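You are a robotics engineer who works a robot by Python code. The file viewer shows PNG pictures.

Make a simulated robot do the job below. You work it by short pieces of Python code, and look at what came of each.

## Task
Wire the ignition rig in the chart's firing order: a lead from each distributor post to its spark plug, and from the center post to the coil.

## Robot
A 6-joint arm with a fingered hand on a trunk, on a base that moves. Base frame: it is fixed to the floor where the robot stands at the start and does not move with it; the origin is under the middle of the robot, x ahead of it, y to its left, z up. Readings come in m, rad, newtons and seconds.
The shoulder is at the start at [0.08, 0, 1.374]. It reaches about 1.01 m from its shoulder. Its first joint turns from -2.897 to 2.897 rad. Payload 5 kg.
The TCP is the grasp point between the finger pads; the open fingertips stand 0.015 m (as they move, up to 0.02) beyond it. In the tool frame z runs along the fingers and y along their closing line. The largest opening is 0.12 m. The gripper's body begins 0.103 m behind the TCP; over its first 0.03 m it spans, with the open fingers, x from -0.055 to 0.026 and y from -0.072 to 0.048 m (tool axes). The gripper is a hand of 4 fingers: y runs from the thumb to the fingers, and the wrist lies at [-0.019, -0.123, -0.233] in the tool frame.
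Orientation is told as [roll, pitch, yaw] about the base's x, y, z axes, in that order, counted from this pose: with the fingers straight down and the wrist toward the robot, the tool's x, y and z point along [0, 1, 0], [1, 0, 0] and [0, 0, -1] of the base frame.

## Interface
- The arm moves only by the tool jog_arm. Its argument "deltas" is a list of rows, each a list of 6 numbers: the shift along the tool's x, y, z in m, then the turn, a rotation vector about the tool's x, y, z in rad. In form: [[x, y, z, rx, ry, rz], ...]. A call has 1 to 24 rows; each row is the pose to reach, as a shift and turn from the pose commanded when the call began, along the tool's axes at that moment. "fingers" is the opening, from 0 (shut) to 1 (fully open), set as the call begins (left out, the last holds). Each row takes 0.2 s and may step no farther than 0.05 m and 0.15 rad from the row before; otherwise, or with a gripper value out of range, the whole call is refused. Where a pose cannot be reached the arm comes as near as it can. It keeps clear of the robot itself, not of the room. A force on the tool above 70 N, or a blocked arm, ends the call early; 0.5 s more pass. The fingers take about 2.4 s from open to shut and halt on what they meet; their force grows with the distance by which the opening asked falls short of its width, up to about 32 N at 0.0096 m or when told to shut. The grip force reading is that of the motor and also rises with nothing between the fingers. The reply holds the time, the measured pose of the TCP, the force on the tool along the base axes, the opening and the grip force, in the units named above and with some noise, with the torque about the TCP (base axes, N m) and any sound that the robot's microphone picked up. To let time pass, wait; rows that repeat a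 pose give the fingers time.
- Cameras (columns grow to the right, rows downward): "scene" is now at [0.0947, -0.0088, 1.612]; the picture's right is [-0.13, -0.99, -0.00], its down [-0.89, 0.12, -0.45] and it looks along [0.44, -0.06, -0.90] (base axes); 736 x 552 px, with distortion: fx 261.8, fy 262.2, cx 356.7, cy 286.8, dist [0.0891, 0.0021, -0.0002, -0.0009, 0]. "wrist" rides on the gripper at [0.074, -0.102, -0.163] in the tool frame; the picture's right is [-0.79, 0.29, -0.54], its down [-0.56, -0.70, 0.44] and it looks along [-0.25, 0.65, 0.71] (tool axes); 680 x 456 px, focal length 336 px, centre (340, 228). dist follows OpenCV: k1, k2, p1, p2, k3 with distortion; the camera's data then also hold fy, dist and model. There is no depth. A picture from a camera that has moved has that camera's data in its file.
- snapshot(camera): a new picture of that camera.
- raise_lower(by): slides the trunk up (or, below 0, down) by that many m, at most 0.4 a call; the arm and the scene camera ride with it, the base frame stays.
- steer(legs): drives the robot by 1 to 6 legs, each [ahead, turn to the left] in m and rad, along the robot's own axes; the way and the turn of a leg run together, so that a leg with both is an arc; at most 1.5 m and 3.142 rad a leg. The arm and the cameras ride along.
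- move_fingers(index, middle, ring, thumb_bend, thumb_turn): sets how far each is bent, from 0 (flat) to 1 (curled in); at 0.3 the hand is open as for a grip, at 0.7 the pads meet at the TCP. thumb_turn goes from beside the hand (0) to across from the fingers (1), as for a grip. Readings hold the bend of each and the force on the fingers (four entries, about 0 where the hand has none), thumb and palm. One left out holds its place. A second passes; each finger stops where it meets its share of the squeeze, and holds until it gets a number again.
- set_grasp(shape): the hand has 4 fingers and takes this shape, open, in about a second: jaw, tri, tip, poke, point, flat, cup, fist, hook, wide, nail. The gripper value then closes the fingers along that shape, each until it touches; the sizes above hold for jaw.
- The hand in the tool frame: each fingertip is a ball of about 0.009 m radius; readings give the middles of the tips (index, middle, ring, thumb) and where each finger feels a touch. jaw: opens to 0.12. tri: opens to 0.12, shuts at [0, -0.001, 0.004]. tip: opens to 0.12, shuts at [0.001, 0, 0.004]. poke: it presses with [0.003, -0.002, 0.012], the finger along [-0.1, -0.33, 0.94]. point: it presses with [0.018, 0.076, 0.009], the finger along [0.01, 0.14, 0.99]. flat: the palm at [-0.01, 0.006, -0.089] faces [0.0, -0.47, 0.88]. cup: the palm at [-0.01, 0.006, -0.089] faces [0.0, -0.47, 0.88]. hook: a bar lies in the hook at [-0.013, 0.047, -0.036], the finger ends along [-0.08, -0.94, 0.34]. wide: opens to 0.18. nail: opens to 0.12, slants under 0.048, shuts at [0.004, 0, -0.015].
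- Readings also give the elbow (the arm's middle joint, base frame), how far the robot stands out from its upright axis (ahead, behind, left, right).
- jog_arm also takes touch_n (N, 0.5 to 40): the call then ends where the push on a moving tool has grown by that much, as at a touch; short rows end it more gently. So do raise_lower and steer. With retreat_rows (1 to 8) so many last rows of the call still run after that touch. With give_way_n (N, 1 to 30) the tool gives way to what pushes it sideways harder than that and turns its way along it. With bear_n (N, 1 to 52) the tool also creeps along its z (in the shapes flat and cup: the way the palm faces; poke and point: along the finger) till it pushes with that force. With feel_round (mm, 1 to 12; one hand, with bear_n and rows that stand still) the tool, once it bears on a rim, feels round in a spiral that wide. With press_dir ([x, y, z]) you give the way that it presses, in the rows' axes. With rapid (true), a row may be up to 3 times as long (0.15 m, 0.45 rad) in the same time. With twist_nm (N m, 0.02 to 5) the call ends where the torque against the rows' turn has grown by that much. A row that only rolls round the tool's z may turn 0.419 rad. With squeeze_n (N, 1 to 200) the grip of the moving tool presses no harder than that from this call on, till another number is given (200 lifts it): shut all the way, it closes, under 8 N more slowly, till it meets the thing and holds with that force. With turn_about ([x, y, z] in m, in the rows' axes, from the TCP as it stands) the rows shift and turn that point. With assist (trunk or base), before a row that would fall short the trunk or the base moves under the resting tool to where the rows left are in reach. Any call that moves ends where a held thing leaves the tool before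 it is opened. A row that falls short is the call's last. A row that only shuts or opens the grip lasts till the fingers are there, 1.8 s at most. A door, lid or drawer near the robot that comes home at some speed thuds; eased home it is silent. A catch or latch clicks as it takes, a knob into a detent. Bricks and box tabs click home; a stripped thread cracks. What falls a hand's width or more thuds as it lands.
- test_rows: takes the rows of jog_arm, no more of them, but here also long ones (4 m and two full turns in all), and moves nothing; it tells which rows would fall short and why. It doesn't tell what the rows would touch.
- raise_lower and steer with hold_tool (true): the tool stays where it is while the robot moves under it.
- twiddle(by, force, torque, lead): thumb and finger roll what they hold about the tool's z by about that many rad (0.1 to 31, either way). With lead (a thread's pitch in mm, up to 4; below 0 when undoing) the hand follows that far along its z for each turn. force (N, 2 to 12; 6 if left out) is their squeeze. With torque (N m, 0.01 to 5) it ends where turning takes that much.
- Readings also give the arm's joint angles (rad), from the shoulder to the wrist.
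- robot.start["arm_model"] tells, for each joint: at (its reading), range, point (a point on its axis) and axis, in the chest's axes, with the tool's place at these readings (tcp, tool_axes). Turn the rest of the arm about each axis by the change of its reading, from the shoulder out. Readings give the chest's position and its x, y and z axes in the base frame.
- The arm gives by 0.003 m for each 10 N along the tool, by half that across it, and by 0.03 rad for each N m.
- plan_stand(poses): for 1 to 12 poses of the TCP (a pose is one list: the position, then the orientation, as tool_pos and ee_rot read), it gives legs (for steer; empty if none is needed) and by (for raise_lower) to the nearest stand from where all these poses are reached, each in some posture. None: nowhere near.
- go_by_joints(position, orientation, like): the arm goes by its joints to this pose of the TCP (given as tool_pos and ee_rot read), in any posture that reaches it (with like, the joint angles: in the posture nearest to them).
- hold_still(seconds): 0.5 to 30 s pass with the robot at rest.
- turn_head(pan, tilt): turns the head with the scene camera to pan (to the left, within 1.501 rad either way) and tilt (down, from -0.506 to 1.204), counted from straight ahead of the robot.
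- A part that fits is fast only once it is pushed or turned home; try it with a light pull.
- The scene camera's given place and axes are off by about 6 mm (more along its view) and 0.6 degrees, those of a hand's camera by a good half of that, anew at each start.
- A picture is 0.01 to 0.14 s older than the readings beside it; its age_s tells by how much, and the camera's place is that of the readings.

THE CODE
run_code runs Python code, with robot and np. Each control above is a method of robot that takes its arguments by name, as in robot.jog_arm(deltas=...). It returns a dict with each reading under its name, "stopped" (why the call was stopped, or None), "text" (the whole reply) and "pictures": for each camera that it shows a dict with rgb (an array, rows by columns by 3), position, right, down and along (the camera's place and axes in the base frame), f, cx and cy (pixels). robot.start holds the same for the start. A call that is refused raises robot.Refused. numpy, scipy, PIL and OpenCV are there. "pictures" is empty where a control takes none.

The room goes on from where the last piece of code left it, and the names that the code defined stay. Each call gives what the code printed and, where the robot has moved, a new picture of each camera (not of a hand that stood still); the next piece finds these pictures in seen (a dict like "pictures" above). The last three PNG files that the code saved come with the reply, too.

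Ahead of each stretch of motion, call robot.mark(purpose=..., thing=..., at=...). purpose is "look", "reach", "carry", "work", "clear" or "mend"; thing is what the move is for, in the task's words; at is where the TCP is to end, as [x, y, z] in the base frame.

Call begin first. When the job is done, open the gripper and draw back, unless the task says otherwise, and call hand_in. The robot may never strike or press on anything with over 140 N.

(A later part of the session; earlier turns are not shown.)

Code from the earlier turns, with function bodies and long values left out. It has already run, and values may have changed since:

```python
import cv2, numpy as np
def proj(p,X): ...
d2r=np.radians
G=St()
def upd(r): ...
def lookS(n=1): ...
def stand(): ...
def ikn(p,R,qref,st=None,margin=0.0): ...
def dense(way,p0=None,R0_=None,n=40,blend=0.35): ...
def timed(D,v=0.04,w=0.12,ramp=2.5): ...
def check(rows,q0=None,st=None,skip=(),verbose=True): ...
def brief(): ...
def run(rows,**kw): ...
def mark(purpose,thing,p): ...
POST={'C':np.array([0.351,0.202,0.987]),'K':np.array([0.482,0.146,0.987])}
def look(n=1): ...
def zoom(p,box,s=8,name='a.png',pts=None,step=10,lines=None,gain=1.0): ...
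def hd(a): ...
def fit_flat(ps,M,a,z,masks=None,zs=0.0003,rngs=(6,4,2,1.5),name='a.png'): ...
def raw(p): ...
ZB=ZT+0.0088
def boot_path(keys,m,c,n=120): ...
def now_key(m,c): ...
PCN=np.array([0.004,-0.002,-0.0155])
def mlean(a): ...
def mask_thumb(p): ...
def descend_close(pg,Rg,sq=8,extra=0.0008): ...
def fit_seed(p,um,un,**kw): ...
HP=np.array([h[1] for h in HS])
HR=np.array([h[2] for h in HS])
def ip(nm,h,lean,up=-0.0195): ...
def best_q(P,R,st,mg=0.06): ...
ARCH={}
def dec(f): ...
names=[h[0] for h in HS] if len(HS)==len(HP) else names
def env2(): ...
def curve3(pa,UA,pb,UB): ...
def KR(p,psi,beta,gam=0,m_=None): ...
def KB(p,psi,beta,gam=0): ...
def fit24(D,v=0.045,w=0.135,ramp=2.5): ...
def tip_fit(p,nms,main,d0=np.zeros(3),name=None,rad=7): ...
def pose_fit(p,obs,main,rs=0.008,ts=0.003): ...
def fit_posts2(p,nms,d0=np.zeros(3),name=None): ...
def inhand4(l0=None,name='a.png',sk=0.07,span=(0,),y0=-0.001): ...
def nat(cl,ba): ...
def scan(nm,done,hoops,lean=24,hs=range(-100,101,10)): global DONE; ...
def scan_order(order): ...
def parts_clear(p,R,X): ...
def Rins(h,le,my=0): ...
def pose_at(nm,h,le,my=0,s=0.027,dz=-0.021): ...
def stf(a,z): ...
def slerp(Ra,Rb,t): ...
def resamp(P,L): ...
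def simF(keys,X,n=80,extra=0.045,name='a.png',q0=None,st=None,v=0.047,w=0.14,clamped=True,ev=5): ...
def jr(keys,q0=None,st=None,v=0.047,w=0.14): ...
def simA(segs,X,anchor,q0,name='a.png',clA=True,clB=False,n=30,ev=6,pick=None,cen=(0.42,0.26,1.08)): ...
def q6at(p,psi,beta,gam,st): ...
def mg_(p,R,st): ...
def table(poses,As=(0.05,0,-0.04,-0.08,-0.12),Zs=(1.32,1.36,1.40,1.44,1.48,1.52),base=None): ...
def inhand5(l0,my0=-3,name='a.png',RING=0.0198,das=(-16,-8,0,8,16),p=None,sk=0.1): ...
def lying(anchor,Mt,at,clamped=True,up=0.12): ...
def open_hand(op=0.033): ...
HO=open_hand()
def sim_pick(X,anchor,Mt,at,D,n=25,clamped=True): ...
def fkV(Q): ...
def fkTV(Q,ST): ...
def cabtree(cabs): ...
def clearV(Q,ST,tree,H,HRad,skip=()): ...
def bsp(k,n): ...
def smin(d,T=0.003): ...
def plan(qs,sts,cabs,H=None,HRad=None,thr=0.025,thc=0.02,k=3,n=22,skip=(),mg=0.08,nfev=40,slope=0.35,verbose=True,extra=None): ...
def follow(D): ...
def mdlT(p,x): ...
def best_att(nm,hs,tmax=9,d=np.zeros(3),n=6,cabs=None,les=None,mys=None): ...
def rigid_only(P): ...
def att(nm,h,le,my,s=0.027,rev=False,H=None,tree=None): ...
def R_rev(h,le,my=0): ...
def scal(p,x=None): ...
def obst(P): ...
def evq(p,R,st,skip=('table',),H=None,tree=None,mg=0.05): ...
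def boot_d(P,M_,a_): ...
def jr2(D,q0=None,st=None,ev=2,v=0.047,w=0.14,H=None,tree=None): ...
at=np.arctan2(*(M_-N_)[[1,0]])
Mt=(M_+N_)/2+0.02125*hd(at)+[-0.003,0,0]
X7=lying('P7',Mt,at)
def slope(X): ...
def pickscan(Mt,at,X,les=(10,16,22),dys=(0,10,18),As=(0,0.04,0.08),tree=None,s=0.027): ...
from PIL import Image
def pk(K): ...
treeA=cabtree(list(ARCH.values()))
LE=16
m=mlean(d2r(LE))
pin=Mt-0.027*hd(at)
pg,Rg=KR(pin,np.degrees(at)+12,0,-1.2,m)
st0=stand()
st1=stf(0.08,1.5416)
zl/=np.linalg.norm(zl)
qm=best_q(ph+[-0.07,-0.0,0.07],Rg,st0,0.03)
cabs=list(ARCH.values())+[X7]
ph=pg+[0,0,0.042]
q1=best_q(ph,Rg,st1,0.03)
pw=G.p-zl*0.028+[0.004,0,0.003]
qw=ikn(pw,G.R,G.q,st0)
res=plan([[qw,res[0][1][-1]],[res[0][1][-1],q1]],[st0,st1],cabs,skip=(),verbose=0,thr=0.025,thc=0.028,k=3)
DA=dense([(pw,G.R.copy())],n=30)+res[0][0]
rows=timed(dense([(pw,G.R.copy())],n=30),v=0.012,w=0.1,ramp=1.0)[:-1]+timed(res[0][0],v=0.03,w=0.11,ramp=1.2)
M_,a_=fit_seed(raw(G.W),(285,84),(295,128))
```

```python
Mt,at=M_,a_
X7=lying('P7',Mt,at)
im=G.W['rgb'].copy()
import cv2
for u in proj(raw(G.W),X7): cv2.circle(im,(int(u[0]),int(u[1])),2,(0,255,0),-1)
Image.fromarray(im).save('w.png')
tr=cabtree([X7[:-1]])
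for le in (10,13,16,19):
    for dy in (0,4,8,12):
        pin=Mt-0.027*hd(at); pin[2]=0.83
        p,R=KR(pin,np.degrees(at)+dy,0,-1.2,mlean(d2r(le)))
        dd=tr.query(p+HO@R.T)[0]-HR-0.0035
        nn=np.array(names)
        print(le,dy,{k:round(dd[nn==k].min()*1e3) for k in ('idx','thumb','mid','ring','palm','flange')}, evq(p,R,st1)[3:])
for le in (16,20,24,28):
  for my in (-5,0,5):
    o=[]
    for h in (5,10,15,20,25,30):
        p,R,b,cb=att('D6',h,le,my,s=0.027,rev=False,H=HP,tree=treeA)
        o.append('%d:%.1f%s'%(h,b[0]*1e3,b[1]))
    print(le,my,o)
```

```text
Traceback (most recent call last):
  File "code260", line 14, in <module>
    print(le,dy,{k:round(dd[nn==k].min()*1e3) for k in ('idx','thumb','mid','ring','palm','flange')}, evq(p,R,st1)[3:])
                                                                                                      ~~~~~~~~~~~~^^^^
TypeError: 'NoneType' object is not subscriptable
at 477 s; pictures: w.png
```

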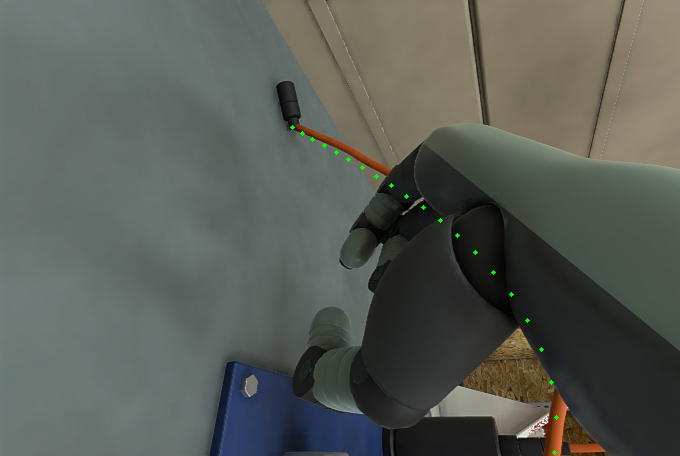

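```python
W_a=raw(G.W); W_a=dict(W_a)
for le in (10,13,16,19):
    for dy in (0,4,8,12):
        pin=Mt-0.027*hd(at); pin[2]=0.83
        p,R=KR(pin,np.degrees(at)+dy,0,-1.2,mlean(d2r(le)))
        dd=tr.query(p+HO@R.T)[0]-HR-0.0035
        nn=np.array(names)
        e=evq(p,R,st1)
        print(le,dy,{k:round(dd[nn==k].min()*1e3) for k in ('idx','thumb','mid','ring','palm','flange')}, None if e is None else (e[0].round(2),round(e[3],3)))
for le in (16,20,24,28):
  for my in (-5,0,5):
    o=[]
    for h in (5,10,15,20,25,30):
        p,R,b,cb=att('D6',h,le,my,s=0.027,rev=False,H=HP,tree=treeA)
        o.append('%d:%.1f%s'%(h,b[0]*1e3,b[1]))
    print(le,my,o)
print(dec(curve3))
```

```text
10 0 {'idx': 31, 'thumb': 20, 'mid': 7, 'ring': 3, 'palm': 13, 'flange': 28} None
10 4 {'idx': 32, 'thumb': 19, 'mid': 7, 'ring': 6, 'palm': 13, 'flange': 25} None
10 8 {'idx': 33, 'thumb': 17, 'mid': 8, 'ring': 8, 'palm': 14, 'flange': 22} None
10 12 {'idx': 33, 'thumb': 16, 'mid': 9, 'ring': 11, 'palm': 15, 'flange': 19} (array([-0.01,  0.62,  0.48, -0.74, -0.87,  1.74]), 0.046)
13 0 {'idx': 31, 'thumb': 20, 'mid': 5, 'ring': 2, 'palm': 7, 'flange': 22} None
13 4 {'idx': 32, 'thumb': 19, 'mid': 6, 'ring': 5, 'palm': 8, 'flange': 18} (array([-0.02,  0.67,  0.36, -0.8 , -0.88,  1.97]), 0.064)
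13 8 {'idx': 33, 'thumb': 17, 'mid': 7, 'ring': 8, 'palm': 9, 'flange': 15} (array([-0.01,  0.61,  0.49, -0.76, -0.88,  1.85]), 0.041)
13 12 {'idx': 34, 'thumb': 16, 'mid': 8, 'ring': 11, 'palm': 11, 'flange': 13} (array([ 0.  ,  0.56,  0.57, -0.72, -0.85,  1.74]), 0.027)
16 0 {'idx': 31, 'thumb': 20, 'mid': 4, 'ring': 2, 'palm': 1, 'flange': 15} None
16 4 {'idx': 32, 'thumb': 19, 'mid': 5, 'ring': 5, 'palm': 2, 'flange': 12} (array([-0.02,  0.6 ,  0.49, -0.78, -0.88,  1.96]), 0.038)
16 8 {'idx': 33, 'thumb': 17, 'mid': 6, 'ring': 8, 'palm': 4, 'flange': 9} (array([-0.01,  0.56,  0.57, -0.75, -0.86,  1.86]), 0.023)
16 12 {'idx': 34, 'thumb': 16, 'mid': 7, 'ring': 11, 'palm': 7, 'flange': 7} (array([ 0.01,  0.52,  0.63, -0.72, -0.83,  1.75]), 0.012)
19 0 {'idx': 31, 'thumb': 20, 'mid': 2, 'ring': 3, 'palm': -4, 'flange': 9} (array([-0.03,  0.6 ,  0.47, -0.82, -0.88,  2.09]), 0.037)
19 4 {'idx': 32, 'thumb': 19, 'mid': 3, 'ring': 6, 'palm': -3, 'flange': 5} (array([-0.02,  0.55,  0.56, -0.79, -0.86,  1.98]), 0.021)
19 8 {'idx': 33, 'thumb': 17, 'mid': 5, 'ring': 8, 'palm': 0, 'flange': 2} (array([-0.  ,  0.52,  0.63, -0.76, -0.83,  1.88]), 0.009)
19 12 {'idx': 34, 'thumb': 16, 'mid': 6, 'ring': 11, 'palm': 4, 'flange': 0} (array([ 0.01,  0.49,  0.68, -0.72, -0.79,  1.78]), 0.001)
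16 -5 ['5:0.2C', '10:2.9D0', '15:4.4D0', '20:4.3D7', '25:2.2D7', '30:0.6D7']
16 0 ['5:-1.1D0', '10:-0.6D0', '15:1.7D0', '20:1.9D7', '25:-0.4D7', '30:-2.2D7']
16 5 ['5:-4.8D0', '10:-3.2D0', '15:0.3D0', '20:-0.3D7', '25:-2.9D7', '30:-4.9D7']
20 -5 ['5:0.1C', '10:2.8C', '15:5.7C', '20:5.3D7', '25:3.4D7', '30:1.7D7']
20 0 ['5:1.0C', '10:1.8D0', '15:3.7D0', '20:2.7D7', '25:0.5D7', '30:-1.1D7']
20 5 ['5:-2.4D0', '10:-1.3D0', '15:1.7D0', '20:0.1D7', '25:-2.3D7', '30:-4.1D7']
24 -5 ['5:-0.1C', '10:2.6C', '15:5.5C', '20:6.4D7', '25:4.6D7', '30:2.4D7']
24 0 ['5:1.0C', '10:3.8C', '15:5.7D0', '20:3.6D7', '25:1.5D7', '30:-0.4D7']
24 5 ['5:-0.0D0', '10:0.9D0', '15:3.3D7', '20:0.8D7', '25:-1.5D7', '30:-3.1D7']
28 -5 ['5:-0.3C', '10:2.4C', '15:5.2C', '20:7.6D7', '25:5.3D7', '30:3.2D7']
28 0 ['5:0.9C', '10:3.7C', '15:6.6C', '20:4.6D7', '25:2.5D7', '30:0.2D7']
28 5 ['5:2.4C', '10:3.2D0', '15:3.9D7', '20:1.5D7', '25:-0.5D7', '30:-2.8D7']
(pa,UA,pb,UB) UB=np.array(UB,float); L132:; a=next(zip(UB[:-1],UB[1:]))#0; b=#1; yield np.linspace(a,b,40); goto 132; L190:; B=np.concatenate([]); out=[]; L218:; uv=next(UA); t=np.arange(0.08,1.3,0.001); P=(pa['position']+(t[[:,None]]*ray1(pa,uv))); ok=(((P-pb['position'])@pb['along'])>0.03); P=P[ok]; e=np.linalg.norm((proj(pb,P)[[:,None]]-B[None]),axis=2).min(1); out.append(np.r_[[P[e.argmin()],e.min()]]); goto 218; L630:; return np.array(out); b=?; a=?
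at 477 s; pictures: none, as the robot has not moved
```

```python
mark('reach','free boot of the lead on spark plug 7',ph)
r=upd(robot.steer(legs=[[0.088,0]])); brief()
print(stand())
look(2)
Image.fromarray(G.W['rgb']).resize((1360,912),Image.LANCZOS).save('w.png')
```

```text
t 478.9 p [0.6338 0.4759 0.8839] F [-0.1 -0.4  0. ] w 0.0308 grip 0.1 stop None {}
(np.float64(0.08920632507902532), np.float64(0.16071067657718097), np.float64(0.497620265354677), np.float64(1.5416))
at 479 s; pictures: scene, wrist, w.png
```

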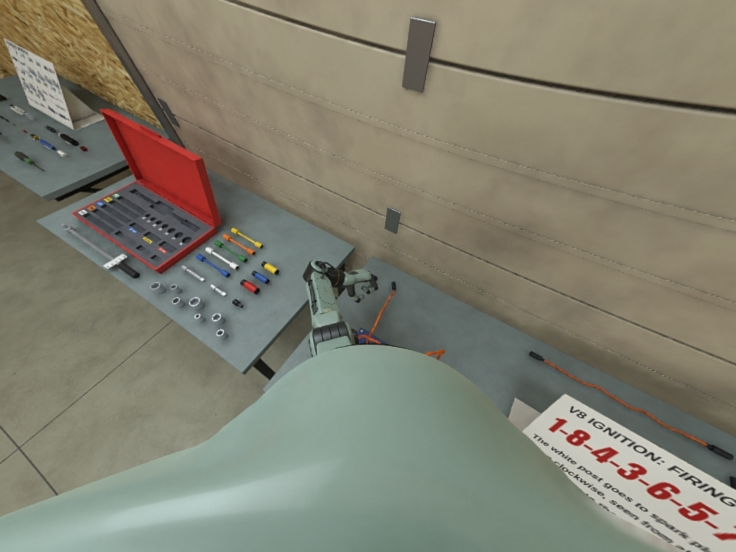

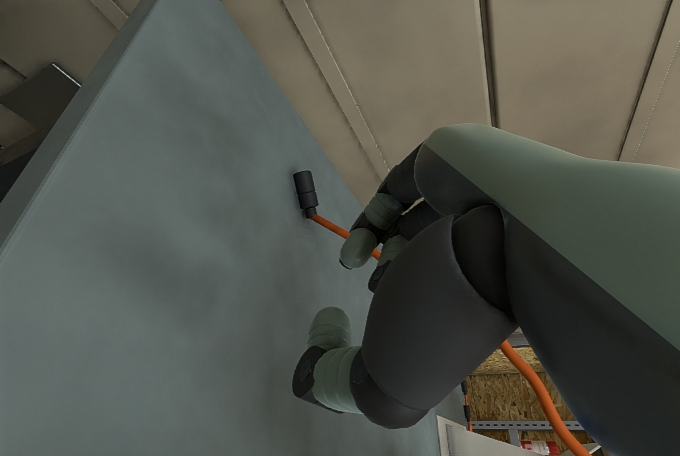

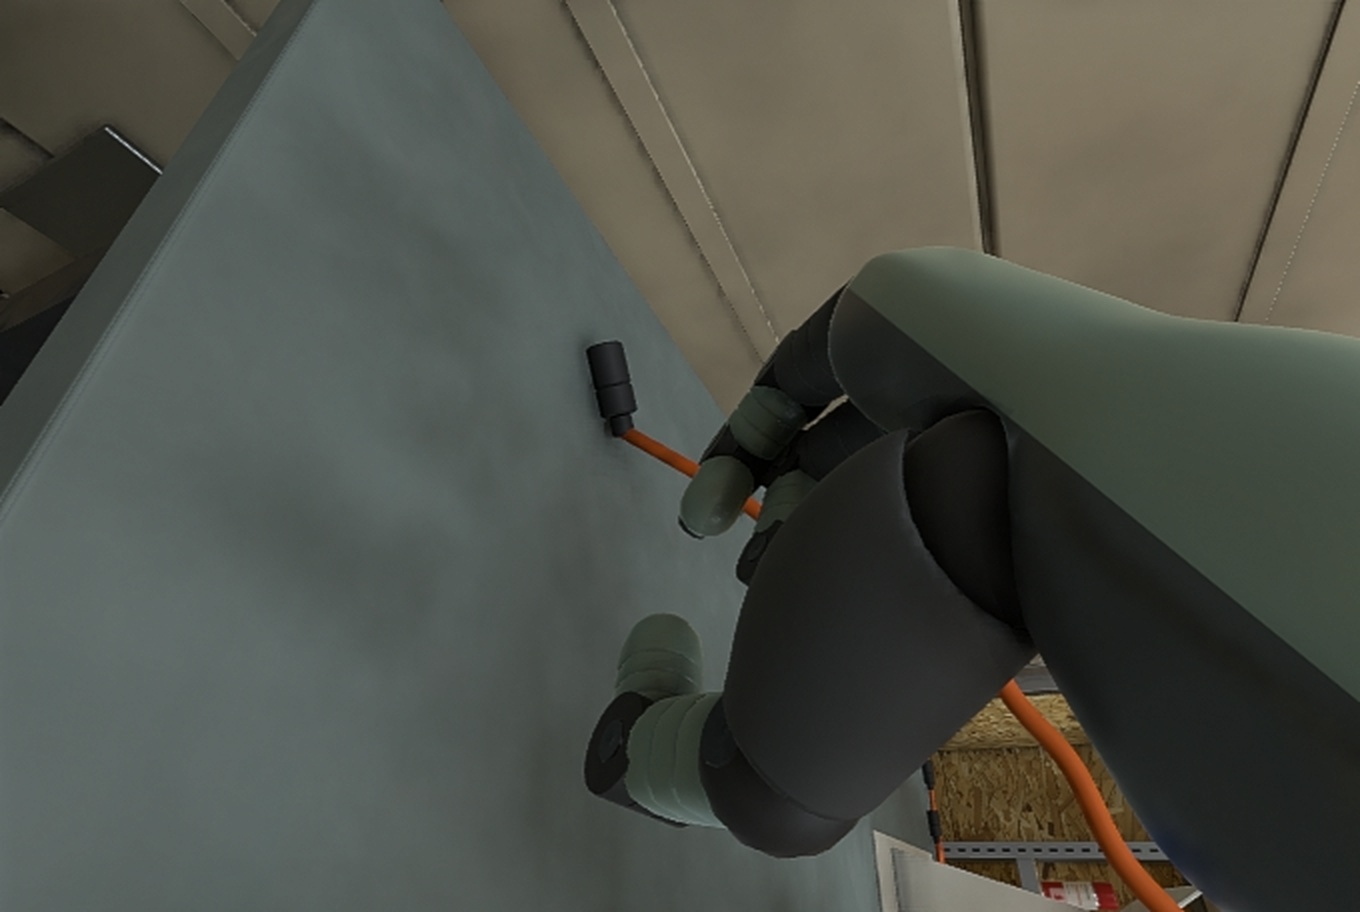

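```python
W_b=dict(raw(G.W))
M_,a_=fit_flat([W_a,W_b],Mt,at,ZB,zs=0.0005,name=None)
M2,a2=fit_flat([W_b],Mt,at,ZB,zs=0.0002,name='a.png')
print(curve3(W_b,[(322,221),(335,229),(346,235),(376,254)],W_a,[(296,127),(320,136),(350,150),(370,163),(388,173)]).round(3))
print(X7[-8:].round(3))
im=G.W['rgb'].copy()
for u in proj(raw(G.W),X7): cv2.circle(im,(int(u[0]),int(u[1])),2,(0,255,0),-1)
Image.fromarray(im).save('w.png')
```

```text
boot [0.7764 0.4404 0.6146 0.8312] deg 35.2 sd [0.0005 0.0004 0.0112 0.0003] (90, 0.36)
boot [0.7813 0.4355 0.6    0.8284] deg 34.4 sd [0.0004 0.0005 0.0137 0.0002] (46, 0.33)
[[0.734 0.415 0.843 0.259]
 [0.722 0.415 0.856 0.1  ]
 [0.716 0.411 0.865 0.256]
 [0.696 0.403 0.89  0.151]]
[[0.666 0.401 0.906]
 [0.678 0.402 0.895]
 [0.69  0.404 0.884]
 [0.701 0.406 0.872]
 [0.713 0.408 0.861]
 [0.724 0.41  0.849]
 [0.736 0.411 0.838]
 [0.747 0.413 0.826]]
at 479 s; pictures: a.png, w.png
```

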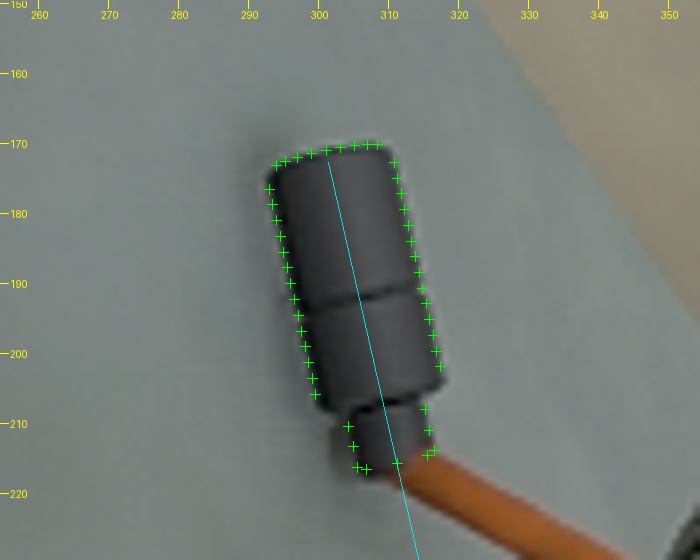

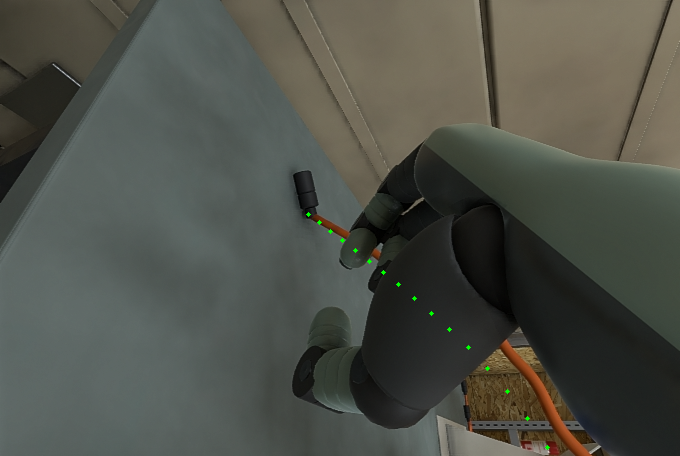

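```python
Mt,at=M2,a2
X7[:,2]+=0.013*np.sin(np.linspace(0,1,len(X7))*np.pi)**0.6
LE=13; m=mlean(d2r(LE))
pin=Mt-0.027*hd(at); pin[2]=0.83
pg,Rg=KR(pin,np.degrees(at)+8,0,-1.2,m)
st1=stand()
print(evq(pg,Rg,st1))
ph=pg+[0.002,0.004,0.04]
q1=best_q(ph,Rg,st1,0.03)
cabs=list(ARCH.values())+[X7]
res=plan([[ikn(G.p,G.R,G.q,st1),q1]],[st1],cabs,skip=(),verbose=3,thr=0.025,thc=0.028,k=3)
```

```text
(array([-0.0079,  0.5257,  0.6392, -0.7182, -0.9302,  1.7882]), 0.0823558942705628, 'idx', 0.019438593135808587, 'fore')
0 [0.633 0.474 0.886] [-0.37  0.51  0.77 -0.96 -1.5   1.2 ] rigid 0.062 thumb cab 0.029 fore
3 [0.658 0.469 0.883] [-0.32  0.53  0.77 -0.92 -1.45  1.27] rigid 0.061 thumb cab 0.028 fore
6 [0.682 0.464 0.881] [-0.26  0.54  0.76 -0.88 -1.4   1.34] rigid 0.060 thumb cab 0.028 fore
9 [0.705 0.458 0.879] [-0.21  0.55  0.76 -0.83 -1.34  1.4 ] rigid 0.059 thumb cab 0.028 fore
12 [0.725 0.451 0.876] [-0.15  0.55  0.78 -0.79 -1.28  1.46] rigid 0.058 thumb cab 0.026 fore
15 [0.742 0.442 0.871] [-0.1   0.53  0.81 -0.74 -1.22  1.52] rigid 0.054 thumb cab 0.020 fore
18 [0.754 0.433 0.864] [-0.06  0.5   0.84 -0.69 -1.15  1.59] rigid 0.049 thumb cab 0.014 fore
21 [0.762 0.423 0.854] [-0.01  0.46  0.88 -0.65 -1.07  1.66] rigid 0.039 idx cab 0.004 fore
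at 479 s; pictures: none, as the robot has not moved
```

```python
rows=timed(follow(res[0][0]),v=0.028,w=0.1,ramp=1.6)
r=run(rows,fingers=0.25)
look(2)
M2,a2=fit_flat([raw(G.W)],Mt,at,ZB,masks=[mask_thumb(G.W)],zs=0.0002,name='a.png')
print(stand())
```

```text
t 481.4 p [0.7603 0.4239 0.8542] F [-0.3  0.6  0.3] w 0.0308 grip 0.0 stop None {}
boot [0.7798 0.4378 0.6167 0.8284] deg 35.3 sd [0.0001 0.0002 0.0111 0.0002] (29, 0.3)
(np.float64(0.08578603415276313), np.float64(0.15778636298597212), np.float64(0.4976956065931444), np.float64(1.5411))
at 481 s; pictures: scene, wrist, a.png
```

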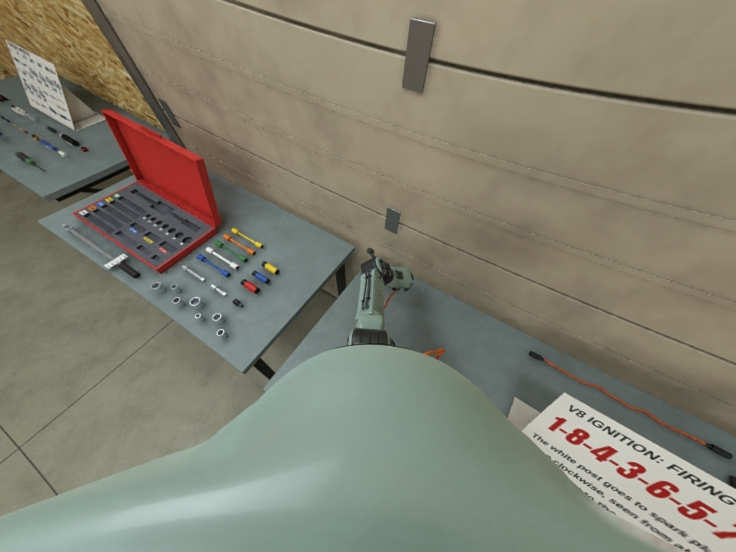

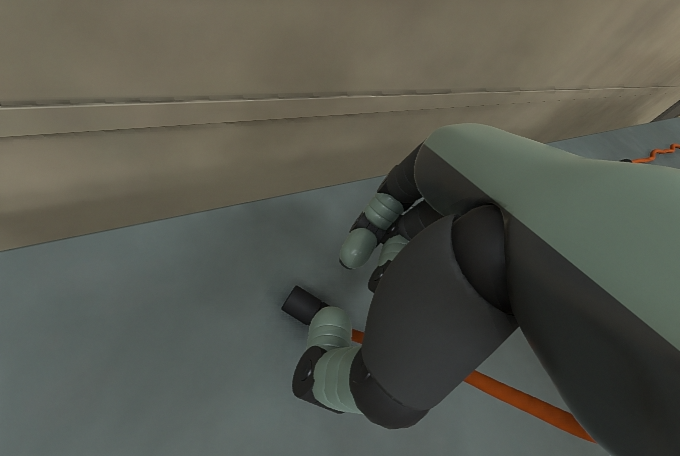

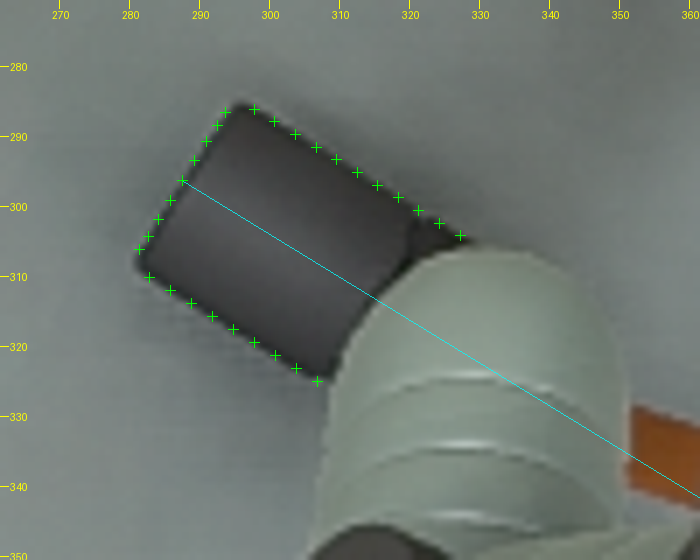

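```python
Mt,at=M2,a2
pin=Mt-0.0268*hd(at); pin[2]=0.83
pg,Rg=KR(pin,np.degrees(at)+8,0,-1.2,m)
print(pg-G.p, evq(pg,Rg,stand()))
mark('reach','free boot of the lead on spark plug 7',pg)
ok=descend_close(pg,Rg,sq=8)
look(2)
print(ok,G.r['opening'] if 'opening' in G.r else G.r.keys())
```

```text
[-0.0027 -0.0021 -0.0402] (array([-0.0108,  0.5393,  0.6163, -0.7212, -0.9149,  1.7841]), 0.08278665986392998, 'idx', 0.021382819150233445, 'fore')
t 484.8 p [0.759  0.4217 0.8134] F [ 0.1 -0.9  2.7] w 0.03 grip 0.0 stop stopped in row 14: the force on the tool changed by as much as was asked; the commanded pose now lies on the row's line, as far along as the tool got {'touch': [[-0.0024, 0.0193, -0.0068], None, None, None]}
tips over table [0.0081 0.0119] [2.1, 0.1, 0.1, 0.0, 0.0, 0.1]
t 486.9 p [0.759  0.4218 0.813 ] F [ 0.2 -1.   1.5] w 0.0121 grip 4.0 stop None {'touch': [[0.0045, 0.0085, -0.0129], None, None, [0.0013, -0.0101, -0.0151]]}
ff [4.8, 0.0, 0.0, 0.0, 4.3, 0.0] tips over table [0.0094 0.011 ]
True dict_keys(['stopped', 'text', 't', 'tool_pos', 'ee_rot', 'wrist_force', 'mean force', 'ft_torque', 'gripper_width', 'grasp_force', 'shape', 'bend', 'finger forces', 'fingertips', 'touch', 'joint angles', 'elbow', "joints allow a turn about the tool's z of", 'trunk travel left (down, up)', 'robot x, y, heading', 'stands out', 'chest position', 'chest axes', 'head pan, tilt', 'pictures'])
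at 487 s; pictures: scene, wrist
```

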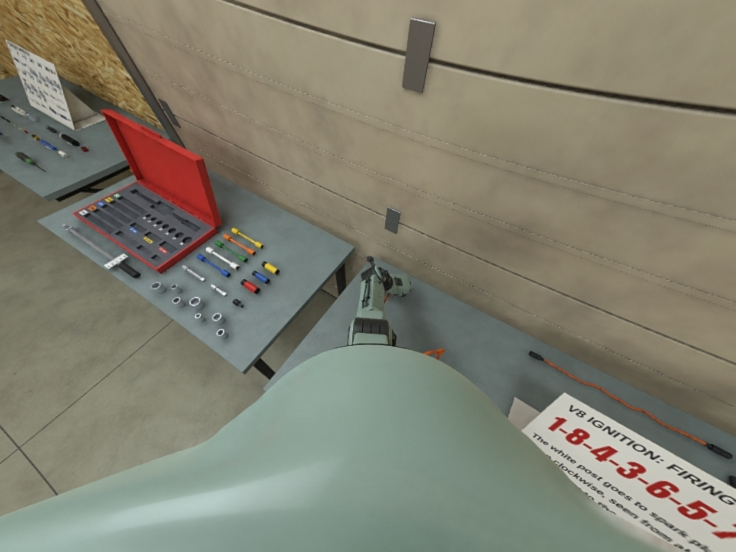

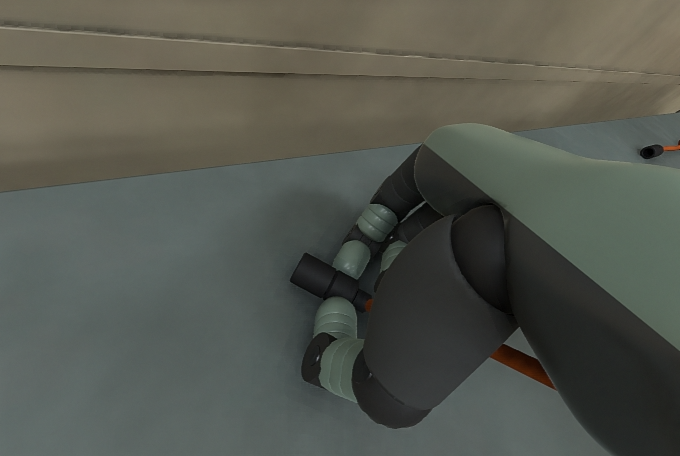

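```python
G.ih[2]=0.0268
inhand5(13,4)
r=run([(G.p-[0,0,0.0015],G.R)]*3,fingers=0.0,squeeze_n=30)
print(r['finger forces'])
look(2)
inhand5(13,4)
```

```text
in hand: lean 14.5 m_y 4.0 s 0.0279 off -0.0012 y -0.0007 r 0.0089 ring 0.0198 n 33 14 M [ 0.0309 -0.0017 -0.0104] [(-31.3, [15.0, 4.0]), (-31.3, [15.0, 4.0]), (-31.3, [14.0, 4.0]), (-31.3, [14.0, 4.0]), (-31.2, [14.0, 4.0]), (-31.2, [14.0, 4.0])]
t 488.0 p [0.7586 0.4205 0.8122] F [0.4 1.2 3.6] w 0.0107 grip 30.1 stop None {'touch': [[0.0045, 0.0082, -0.0143], None, None, [0.0015, -0.0089, -0.0165]]}
[33.1, 0.0, 0.1, 0.0, 29.3, 0.0]
in hand: lean 13.4 m_y -7.0 s 0.0279 off -0.0027 y 0.0001 r 0.0088 ring 0.0198 n 34 11 M [ 0.031  -0.0067 -0.0126] [(-30.4, [13.0, -7.0]), (-30.4, [13.0, -7.0]), (-30.3, [13.0, -7.0]), (-30.3, [13.0, -7.0]), (-30.3, [13.0, -7.0]), (-30.3, [13.0, -7.0])]
at 488 s; pictures: scene, wrist, a.png
```

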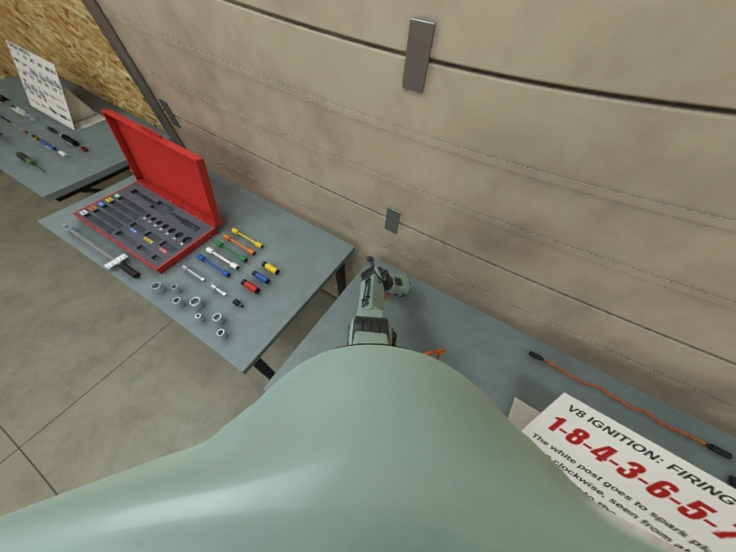

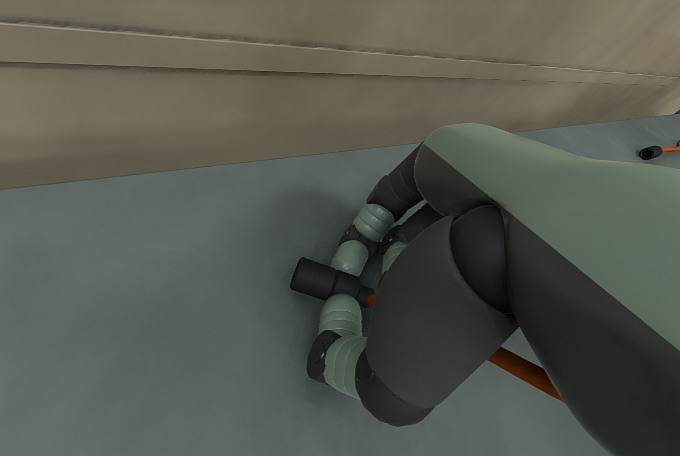

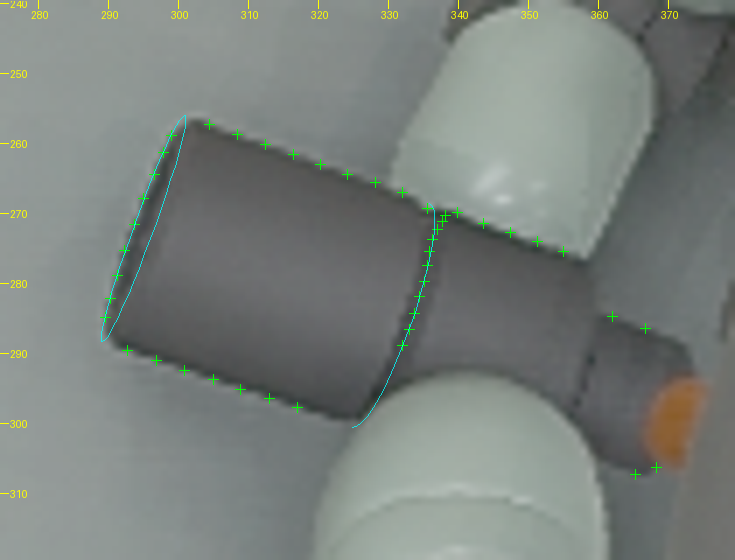

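```python
m=mlean(d2r(17)); c=PCN.copy()
k0=now_key(m,c); print(np.round(k0[0],3),np.degrees(k0[1:]))
stA=stand()
DR=-0.375
stB=stf(DR,stA[3])
off=np.array([stB[0]-stA[0],stB[1]-stA[1],0]); print(off)
K1=[k0,KB((0.766,0.43,0.91),46,-3,0),KB((0.738,0.425,1.07),62,0,5),KB((0.668,0.392,1.222),92,6,16)]
K2=[KB(K1[-1][0]+off,92,6,16),KB((0.322,0.185,1.195),135,38,18),KB((0.318,0.163,1.135),175,68,14),KB((0.333,0.158,1.07),194,85,6)]
D1=boot_path(K1,m,c,n=200)
Dd=[(D1[-1][0]+off*t,D1[-1][1]) for t in np.linspace(0,1,40)]
D2=boot_path(K2,m,c,n=200)
O,q=simA([(D1,stA),(Dd,None),(D2,stB)],X7,'P7',G.q,cen=(0.48,0.3,1.1))
```

```text
[0.757 0.422 0.827] [43.4092  4.1677 -1.2215]
[-0.3295 -0.179   0.    ]
rows 13 clear (0.067, 'fore', 'C', 11) joint margin 0.31 max step 0.21 end q [ 0.16  0.2   2.26 -0.07 -1.52  0.28]
   P6D4 hand [0.2742, 'flange'] 2 arm 0.08 11
   P3D3 hand [0.2106, 'flange'] 5 arm -0.009 2
   P5D5 hand [0.189, 'flange'] 2 arm -0.001 2
   KC hand [0.2154, 'flange'] 12 arm 0.023 12
   q2 min 0.20 q3 0.67..2.26 q6 min -1.52 q7 0.28..1.77
rows 19 clear (0.043, 'idx', 'C', 18) joint margin 0.20 max step 0.24 end q [ 0.6  -0.02  1.82  1.16 -1.24 -2.53]
   P6D4 hand [0.0429, 'thumb'] 16 arm 0.157 18
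   P3D3 hand [0.078, 'idx'] 18 arm 0.287 18
   P5D5 hand [0.0431, 'idx'] 18 arm 0.249 18
   KC hand [0.0223, 'idx'] 18 arm 0.22 17
   q2 min -0.02 q3 1.82..2.26 q6 min -1.53 q7 -2.53..0.25
[0.757 0.422 0.827] dist 0.318 dir [-0.4  -0.41 -0.82] mom 0.4 F 38 gap 0.002 mid top 0.992
[0.766 0.43  0.914] dist 0.312 dir [-0.38 -0.47 -0.8 ] mom -0.1 F 21 gap 0.003 mid top 1.021
[0.755 0.428 1.   ] dist 0.310 dir [-0.43 -0.58 -0.68] mom -0.2 F 54 gap 0.006 mid top 1.062
[0.735 0.424 1.083] dist 0.321 dir [-0.44 -0.77 -0.46] mom 0.0 F 64 gap 0.010 thumb top 1.103
[0.703 0.41  1.163] dist 0.344 dir [-0.29 -0.95 -0.11] mom 0.2 F 64 gap 0.006 thumb top 1.164
[0.668 0.392 1.222] dist 0.367 dir [-0.03 -0.97  0.24] mom 0.3 F 52 gap 0.001 thumb top 1.224
[0.448 0.273 1.222] dist 0.312 dir [ 0.03 -0.96  0.27] mom 0.5 F 200 gap -0.000 thumb top 1.224
[0.335 0.208 1.22 ] dist 0.357 dir [ 0.54 -0.2   0.81] mom -1.1 F 207 gap 0.003 thumb top 1.223
[0.326 0.194 1.207] dist 0.357 dir [0.57 0.35 0.74] mom -1.8 F 263 gap -0.000 idx top 1.214
[0.321 0.18  1.187] dist 0.350 dir [0.5  0.46 0.72] mom -1.8 F 363 gap -0.001 idx top 1.198
[0.318 0.167 1.153] dist 0.333 dir [0.19 0.97 0.12] mom 1.0 F 161 gap -0.000 idx top 1.166
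[0.325 0.159 1.099] dist 0.301 dir [-0.16  0.98 -0.04] mom 1.7 F 180 gap 0.007 idx top 1.125
[0.333 0.158 1.07 ] dist 0.283 dir [-0.36  0.92 -0.09] mom 1.7 F 174 gap 0.009 mid top 1.114
at 488 s; pictures: a.png
```

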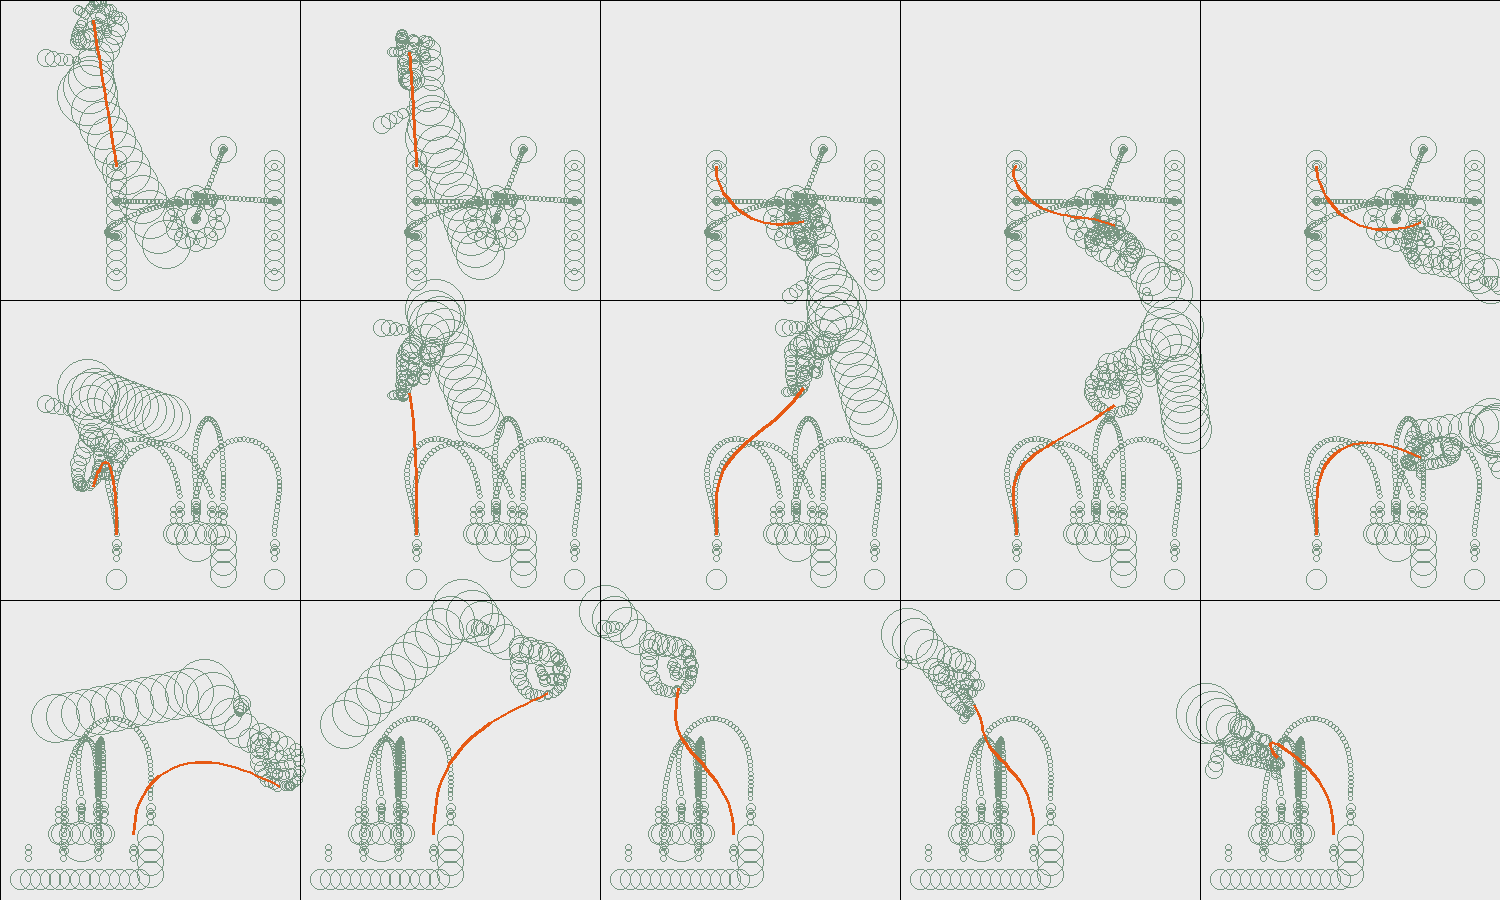

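```python
K1=[k0,KB((0.782,0.437,0.915),47,0,0),KB((0.762,0.432,1.065),62,2,5),KB((0.668,0.392,1.218),92,6,16)]
D1=boot_path(K1,m,c,n=300)
rows=timed(D1,v=0.036,w=0.11,ramp=2.2)
cc=jr2(D1,v=0.036,w=0.11,H=HP)
for p,R in D1[::30]: print(round(np.linalg.norm(p+R@(PCN-m*0.015)-POST['P7']-[0,0,0.023]),3),end=' ')
```

```text
rows 15 clear (0.062, 'idx', 'wall', 3) joint margin 0.31 max step 0.16 end q [ 0.16  0.2   2.25 -0.07 -1.51  0.28]
0 [0.759 0.423 0.834] [-0.01  0.54  0.63 -0.71 -0.92  1.77] r 84 idx c 20 fore
2 [0.778 0.435 0.884] [-0.    0.48  0.87 -0.65 -1.    1.64] r 66 idx c 9 fore
4 [0.78  0.437 0.954] [ 0.    0.41  1.18 -0.57 -1.14  1.41] r 62 idx c -1 fore
6 [0.77  0.434 1.024] [ 0.01  0.36  1.45 -0.5  -1.26  1.17] r 69 idx c -0 fore
8 [0.754 0.43  1.092] [ 0.03  0.33  1.7  -0.42 -1.35  0.9 ] r 84 idx c 7 fore
10 [0.722 0.416 1.153] [ 0.07  0.27  1.95 -0.31 -1.42  0.62] r 82 fore c 18 fore
12 [0.684 0.399 1.201] [ 0.13  0.21  2.17 -0.15 -1.48  0.37] r 78 fore c 20 fore
14 [0.668 0.392 1.218] [ 0.16  0.2   2.25 -0.07 -1.51  0.28] r 78 fore c 21 fore
min: rigid 62 cable -2
0.318 0.326 0.33 0.329 0.33 0.335 0.342 0.348 0.352 0.357
at 488 s; pictures: none, as the robot has not moved
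```

```python
mark('carry','lead from spark plug 7 to its distributor post',ip('D6',20,22,0.03)[0])
r=run(rows)
print(r['finger forces'])
look(2); inhand5(17,-7)
```

```text
t 491.7 p [0.6753 0.3925 1.2035] F [ 0.2  0.2 -0.8] w 0.0084 grip 13.3 stop None {'touch': [[0.0058, 0.0072, -0.0139], None, None, [0.0019, -0.0086, -0.0163]]}
[18.3, 0.1, 0.0, 0.0, 18.2, 0.0]
in hand: lean 14.3 m_y -8.3 s 0.0278 off -0.0018 y 0.0001 r 0.0089 ring 0.0198 n 33 12 M [ 0.0311 -0.0065 -0.0104] [(-28.7, [14.0, -8.0]), (-28.7, [14.0, -8.0]), (-28.7, [14.0, -8.0]), (-28.7, [14.0, -8.0]), (-28.7, [14.0, -8.0]), (-28.7, [14.0, -8.0])]
at 492 s; pictures: scene, wrist, a.png
```

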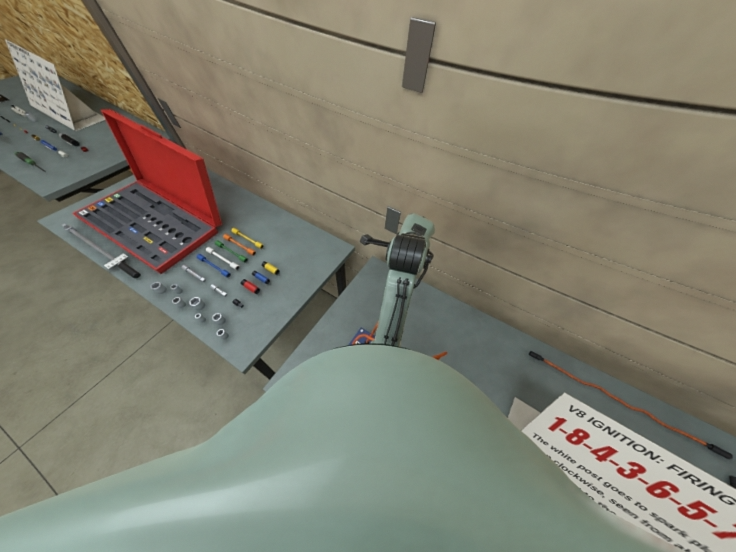

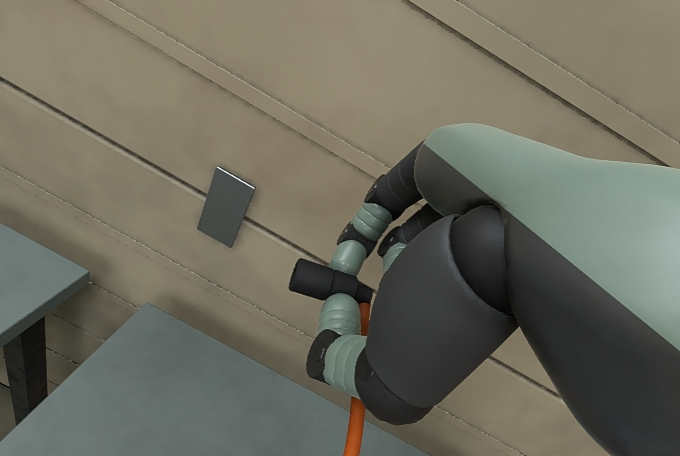

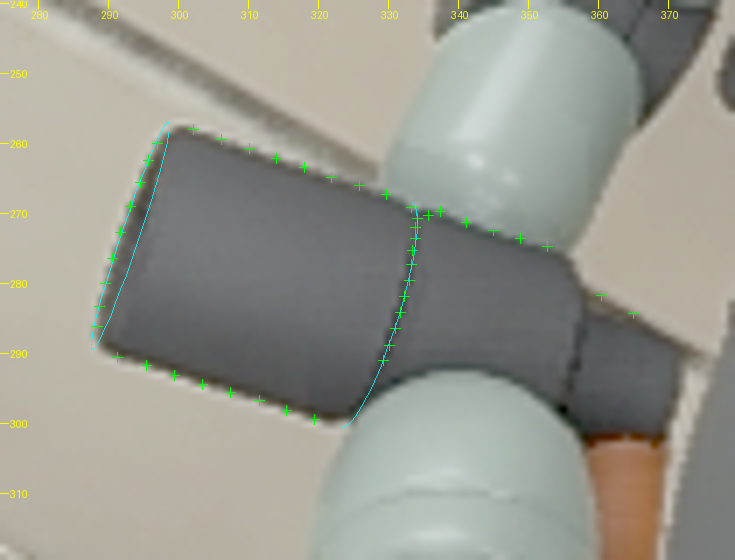

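```python
r=upd(robot.steer(legs=[[DR,0]])); brief(); print(stand(), r['finger forces'])
look(2); inhand5(15,-8)
lookS(2); zoom(G.S,(280,200,480,360),5,'s.png')
```

```text
t 494.6 p [0.3468 0.215  1.2024] F [-0.6 -0.5  0.3] w 0.0084 grip 13.7 stop None {'touch': [[0.0046, 0.0068, -0.0145], None, None, [0.0014, -0.0087, -0.016]]}
(np.float64(-0.24167467241765042), np.float64(-0.019961029828677968), np.float64(0.49741342592436666), np.float64(1.5419)) [15.4, 0.1, 0.0, 0.0, 15.3, 0.0]
in hand: lean 13.9 m_y -2.8 s 0.0281 off -0.0012 y -0.0002 r 0.0089 ring 0.0197 n 33 11 M [ 0.0311 -0.0042 -0.0103] [(-28.6, [14.0, -3.0]), (-28.6, [14.0, -3.0]), (-28.6, [14.0, -3.0]), (-28.5, [14.0, -3.0]), (-28.5, [14.0, -3.0]), (-28.5, [14.0, -3.0])]
at 495 s; pictures: scene, wrist, a.png, s.png
```

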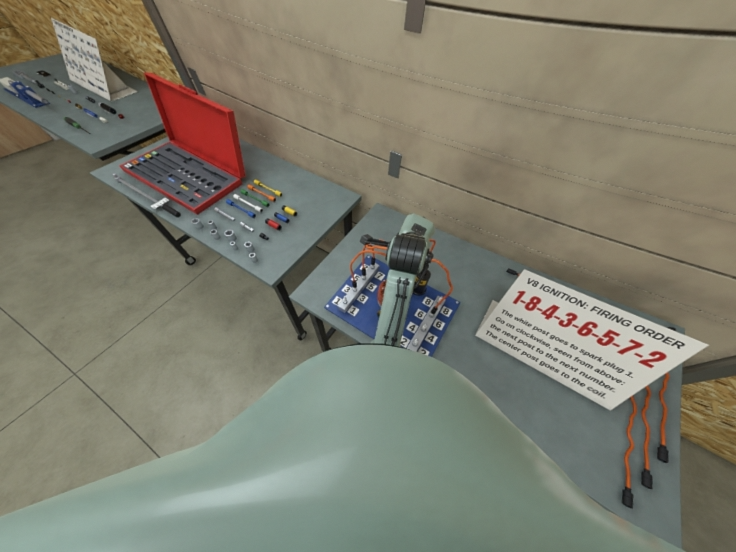

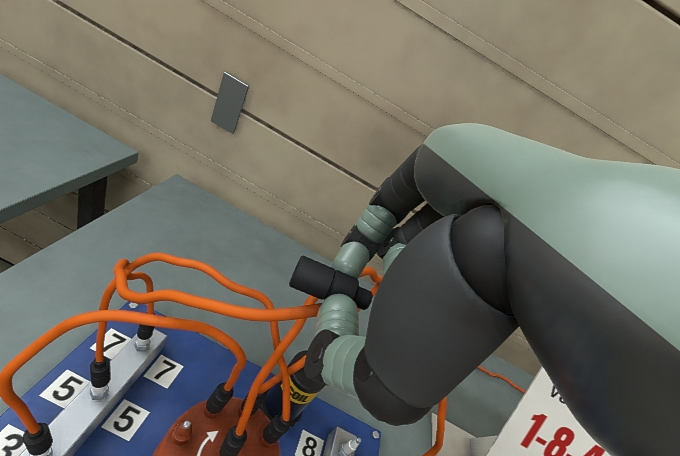

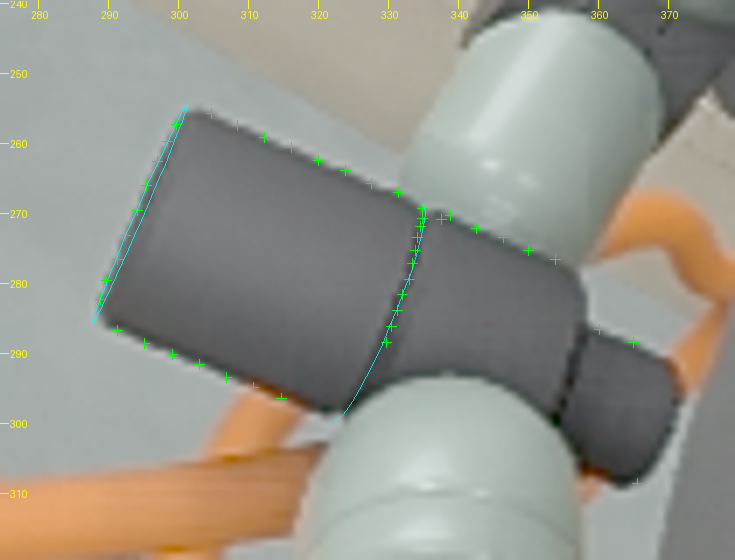

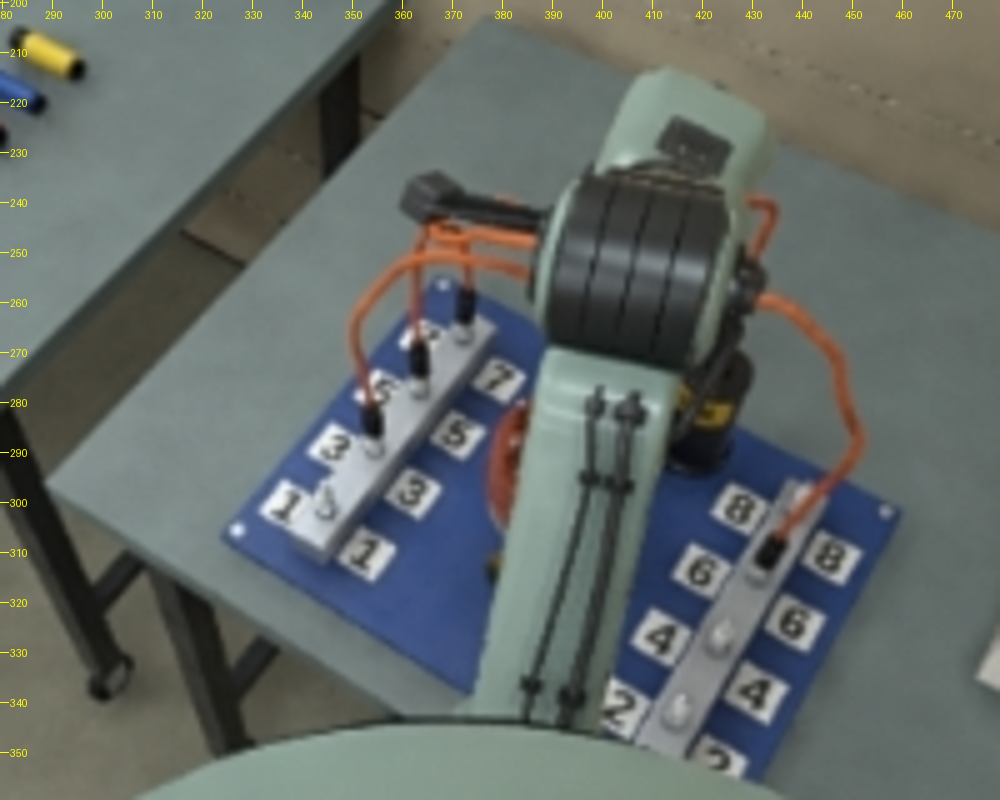

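```python
from PIL import ImageDraw
def ovl(P,box,k,name,keys=None):
    im=Image.fromarray(P['rgb']).crop(box).resize((int((box[2]-box[0])*k),int((box[3]-box[1])*k)),Image.LANCZOS)
    D=ImageDraw.Draw(im)
    for nm,p in POST.items():
        if (p-P['position'])@P['along']<0.02: continue
        u=proj(P,p)[0]; x,y=(u[0]-box[0]+0.5)*k,(u[1]-box[1]+0.5)*k
        D.ellipse([x-3,y-3,x+3,y+3],outline=(0,255,0)); D.text((x+5,y-5),nm,fill=(255,255,0))
    im.save(name)
ovl(raw(G.W),(0,220,400,456),3.4,'w.png')
```

```text
at 495 s; pictures: w.png
```

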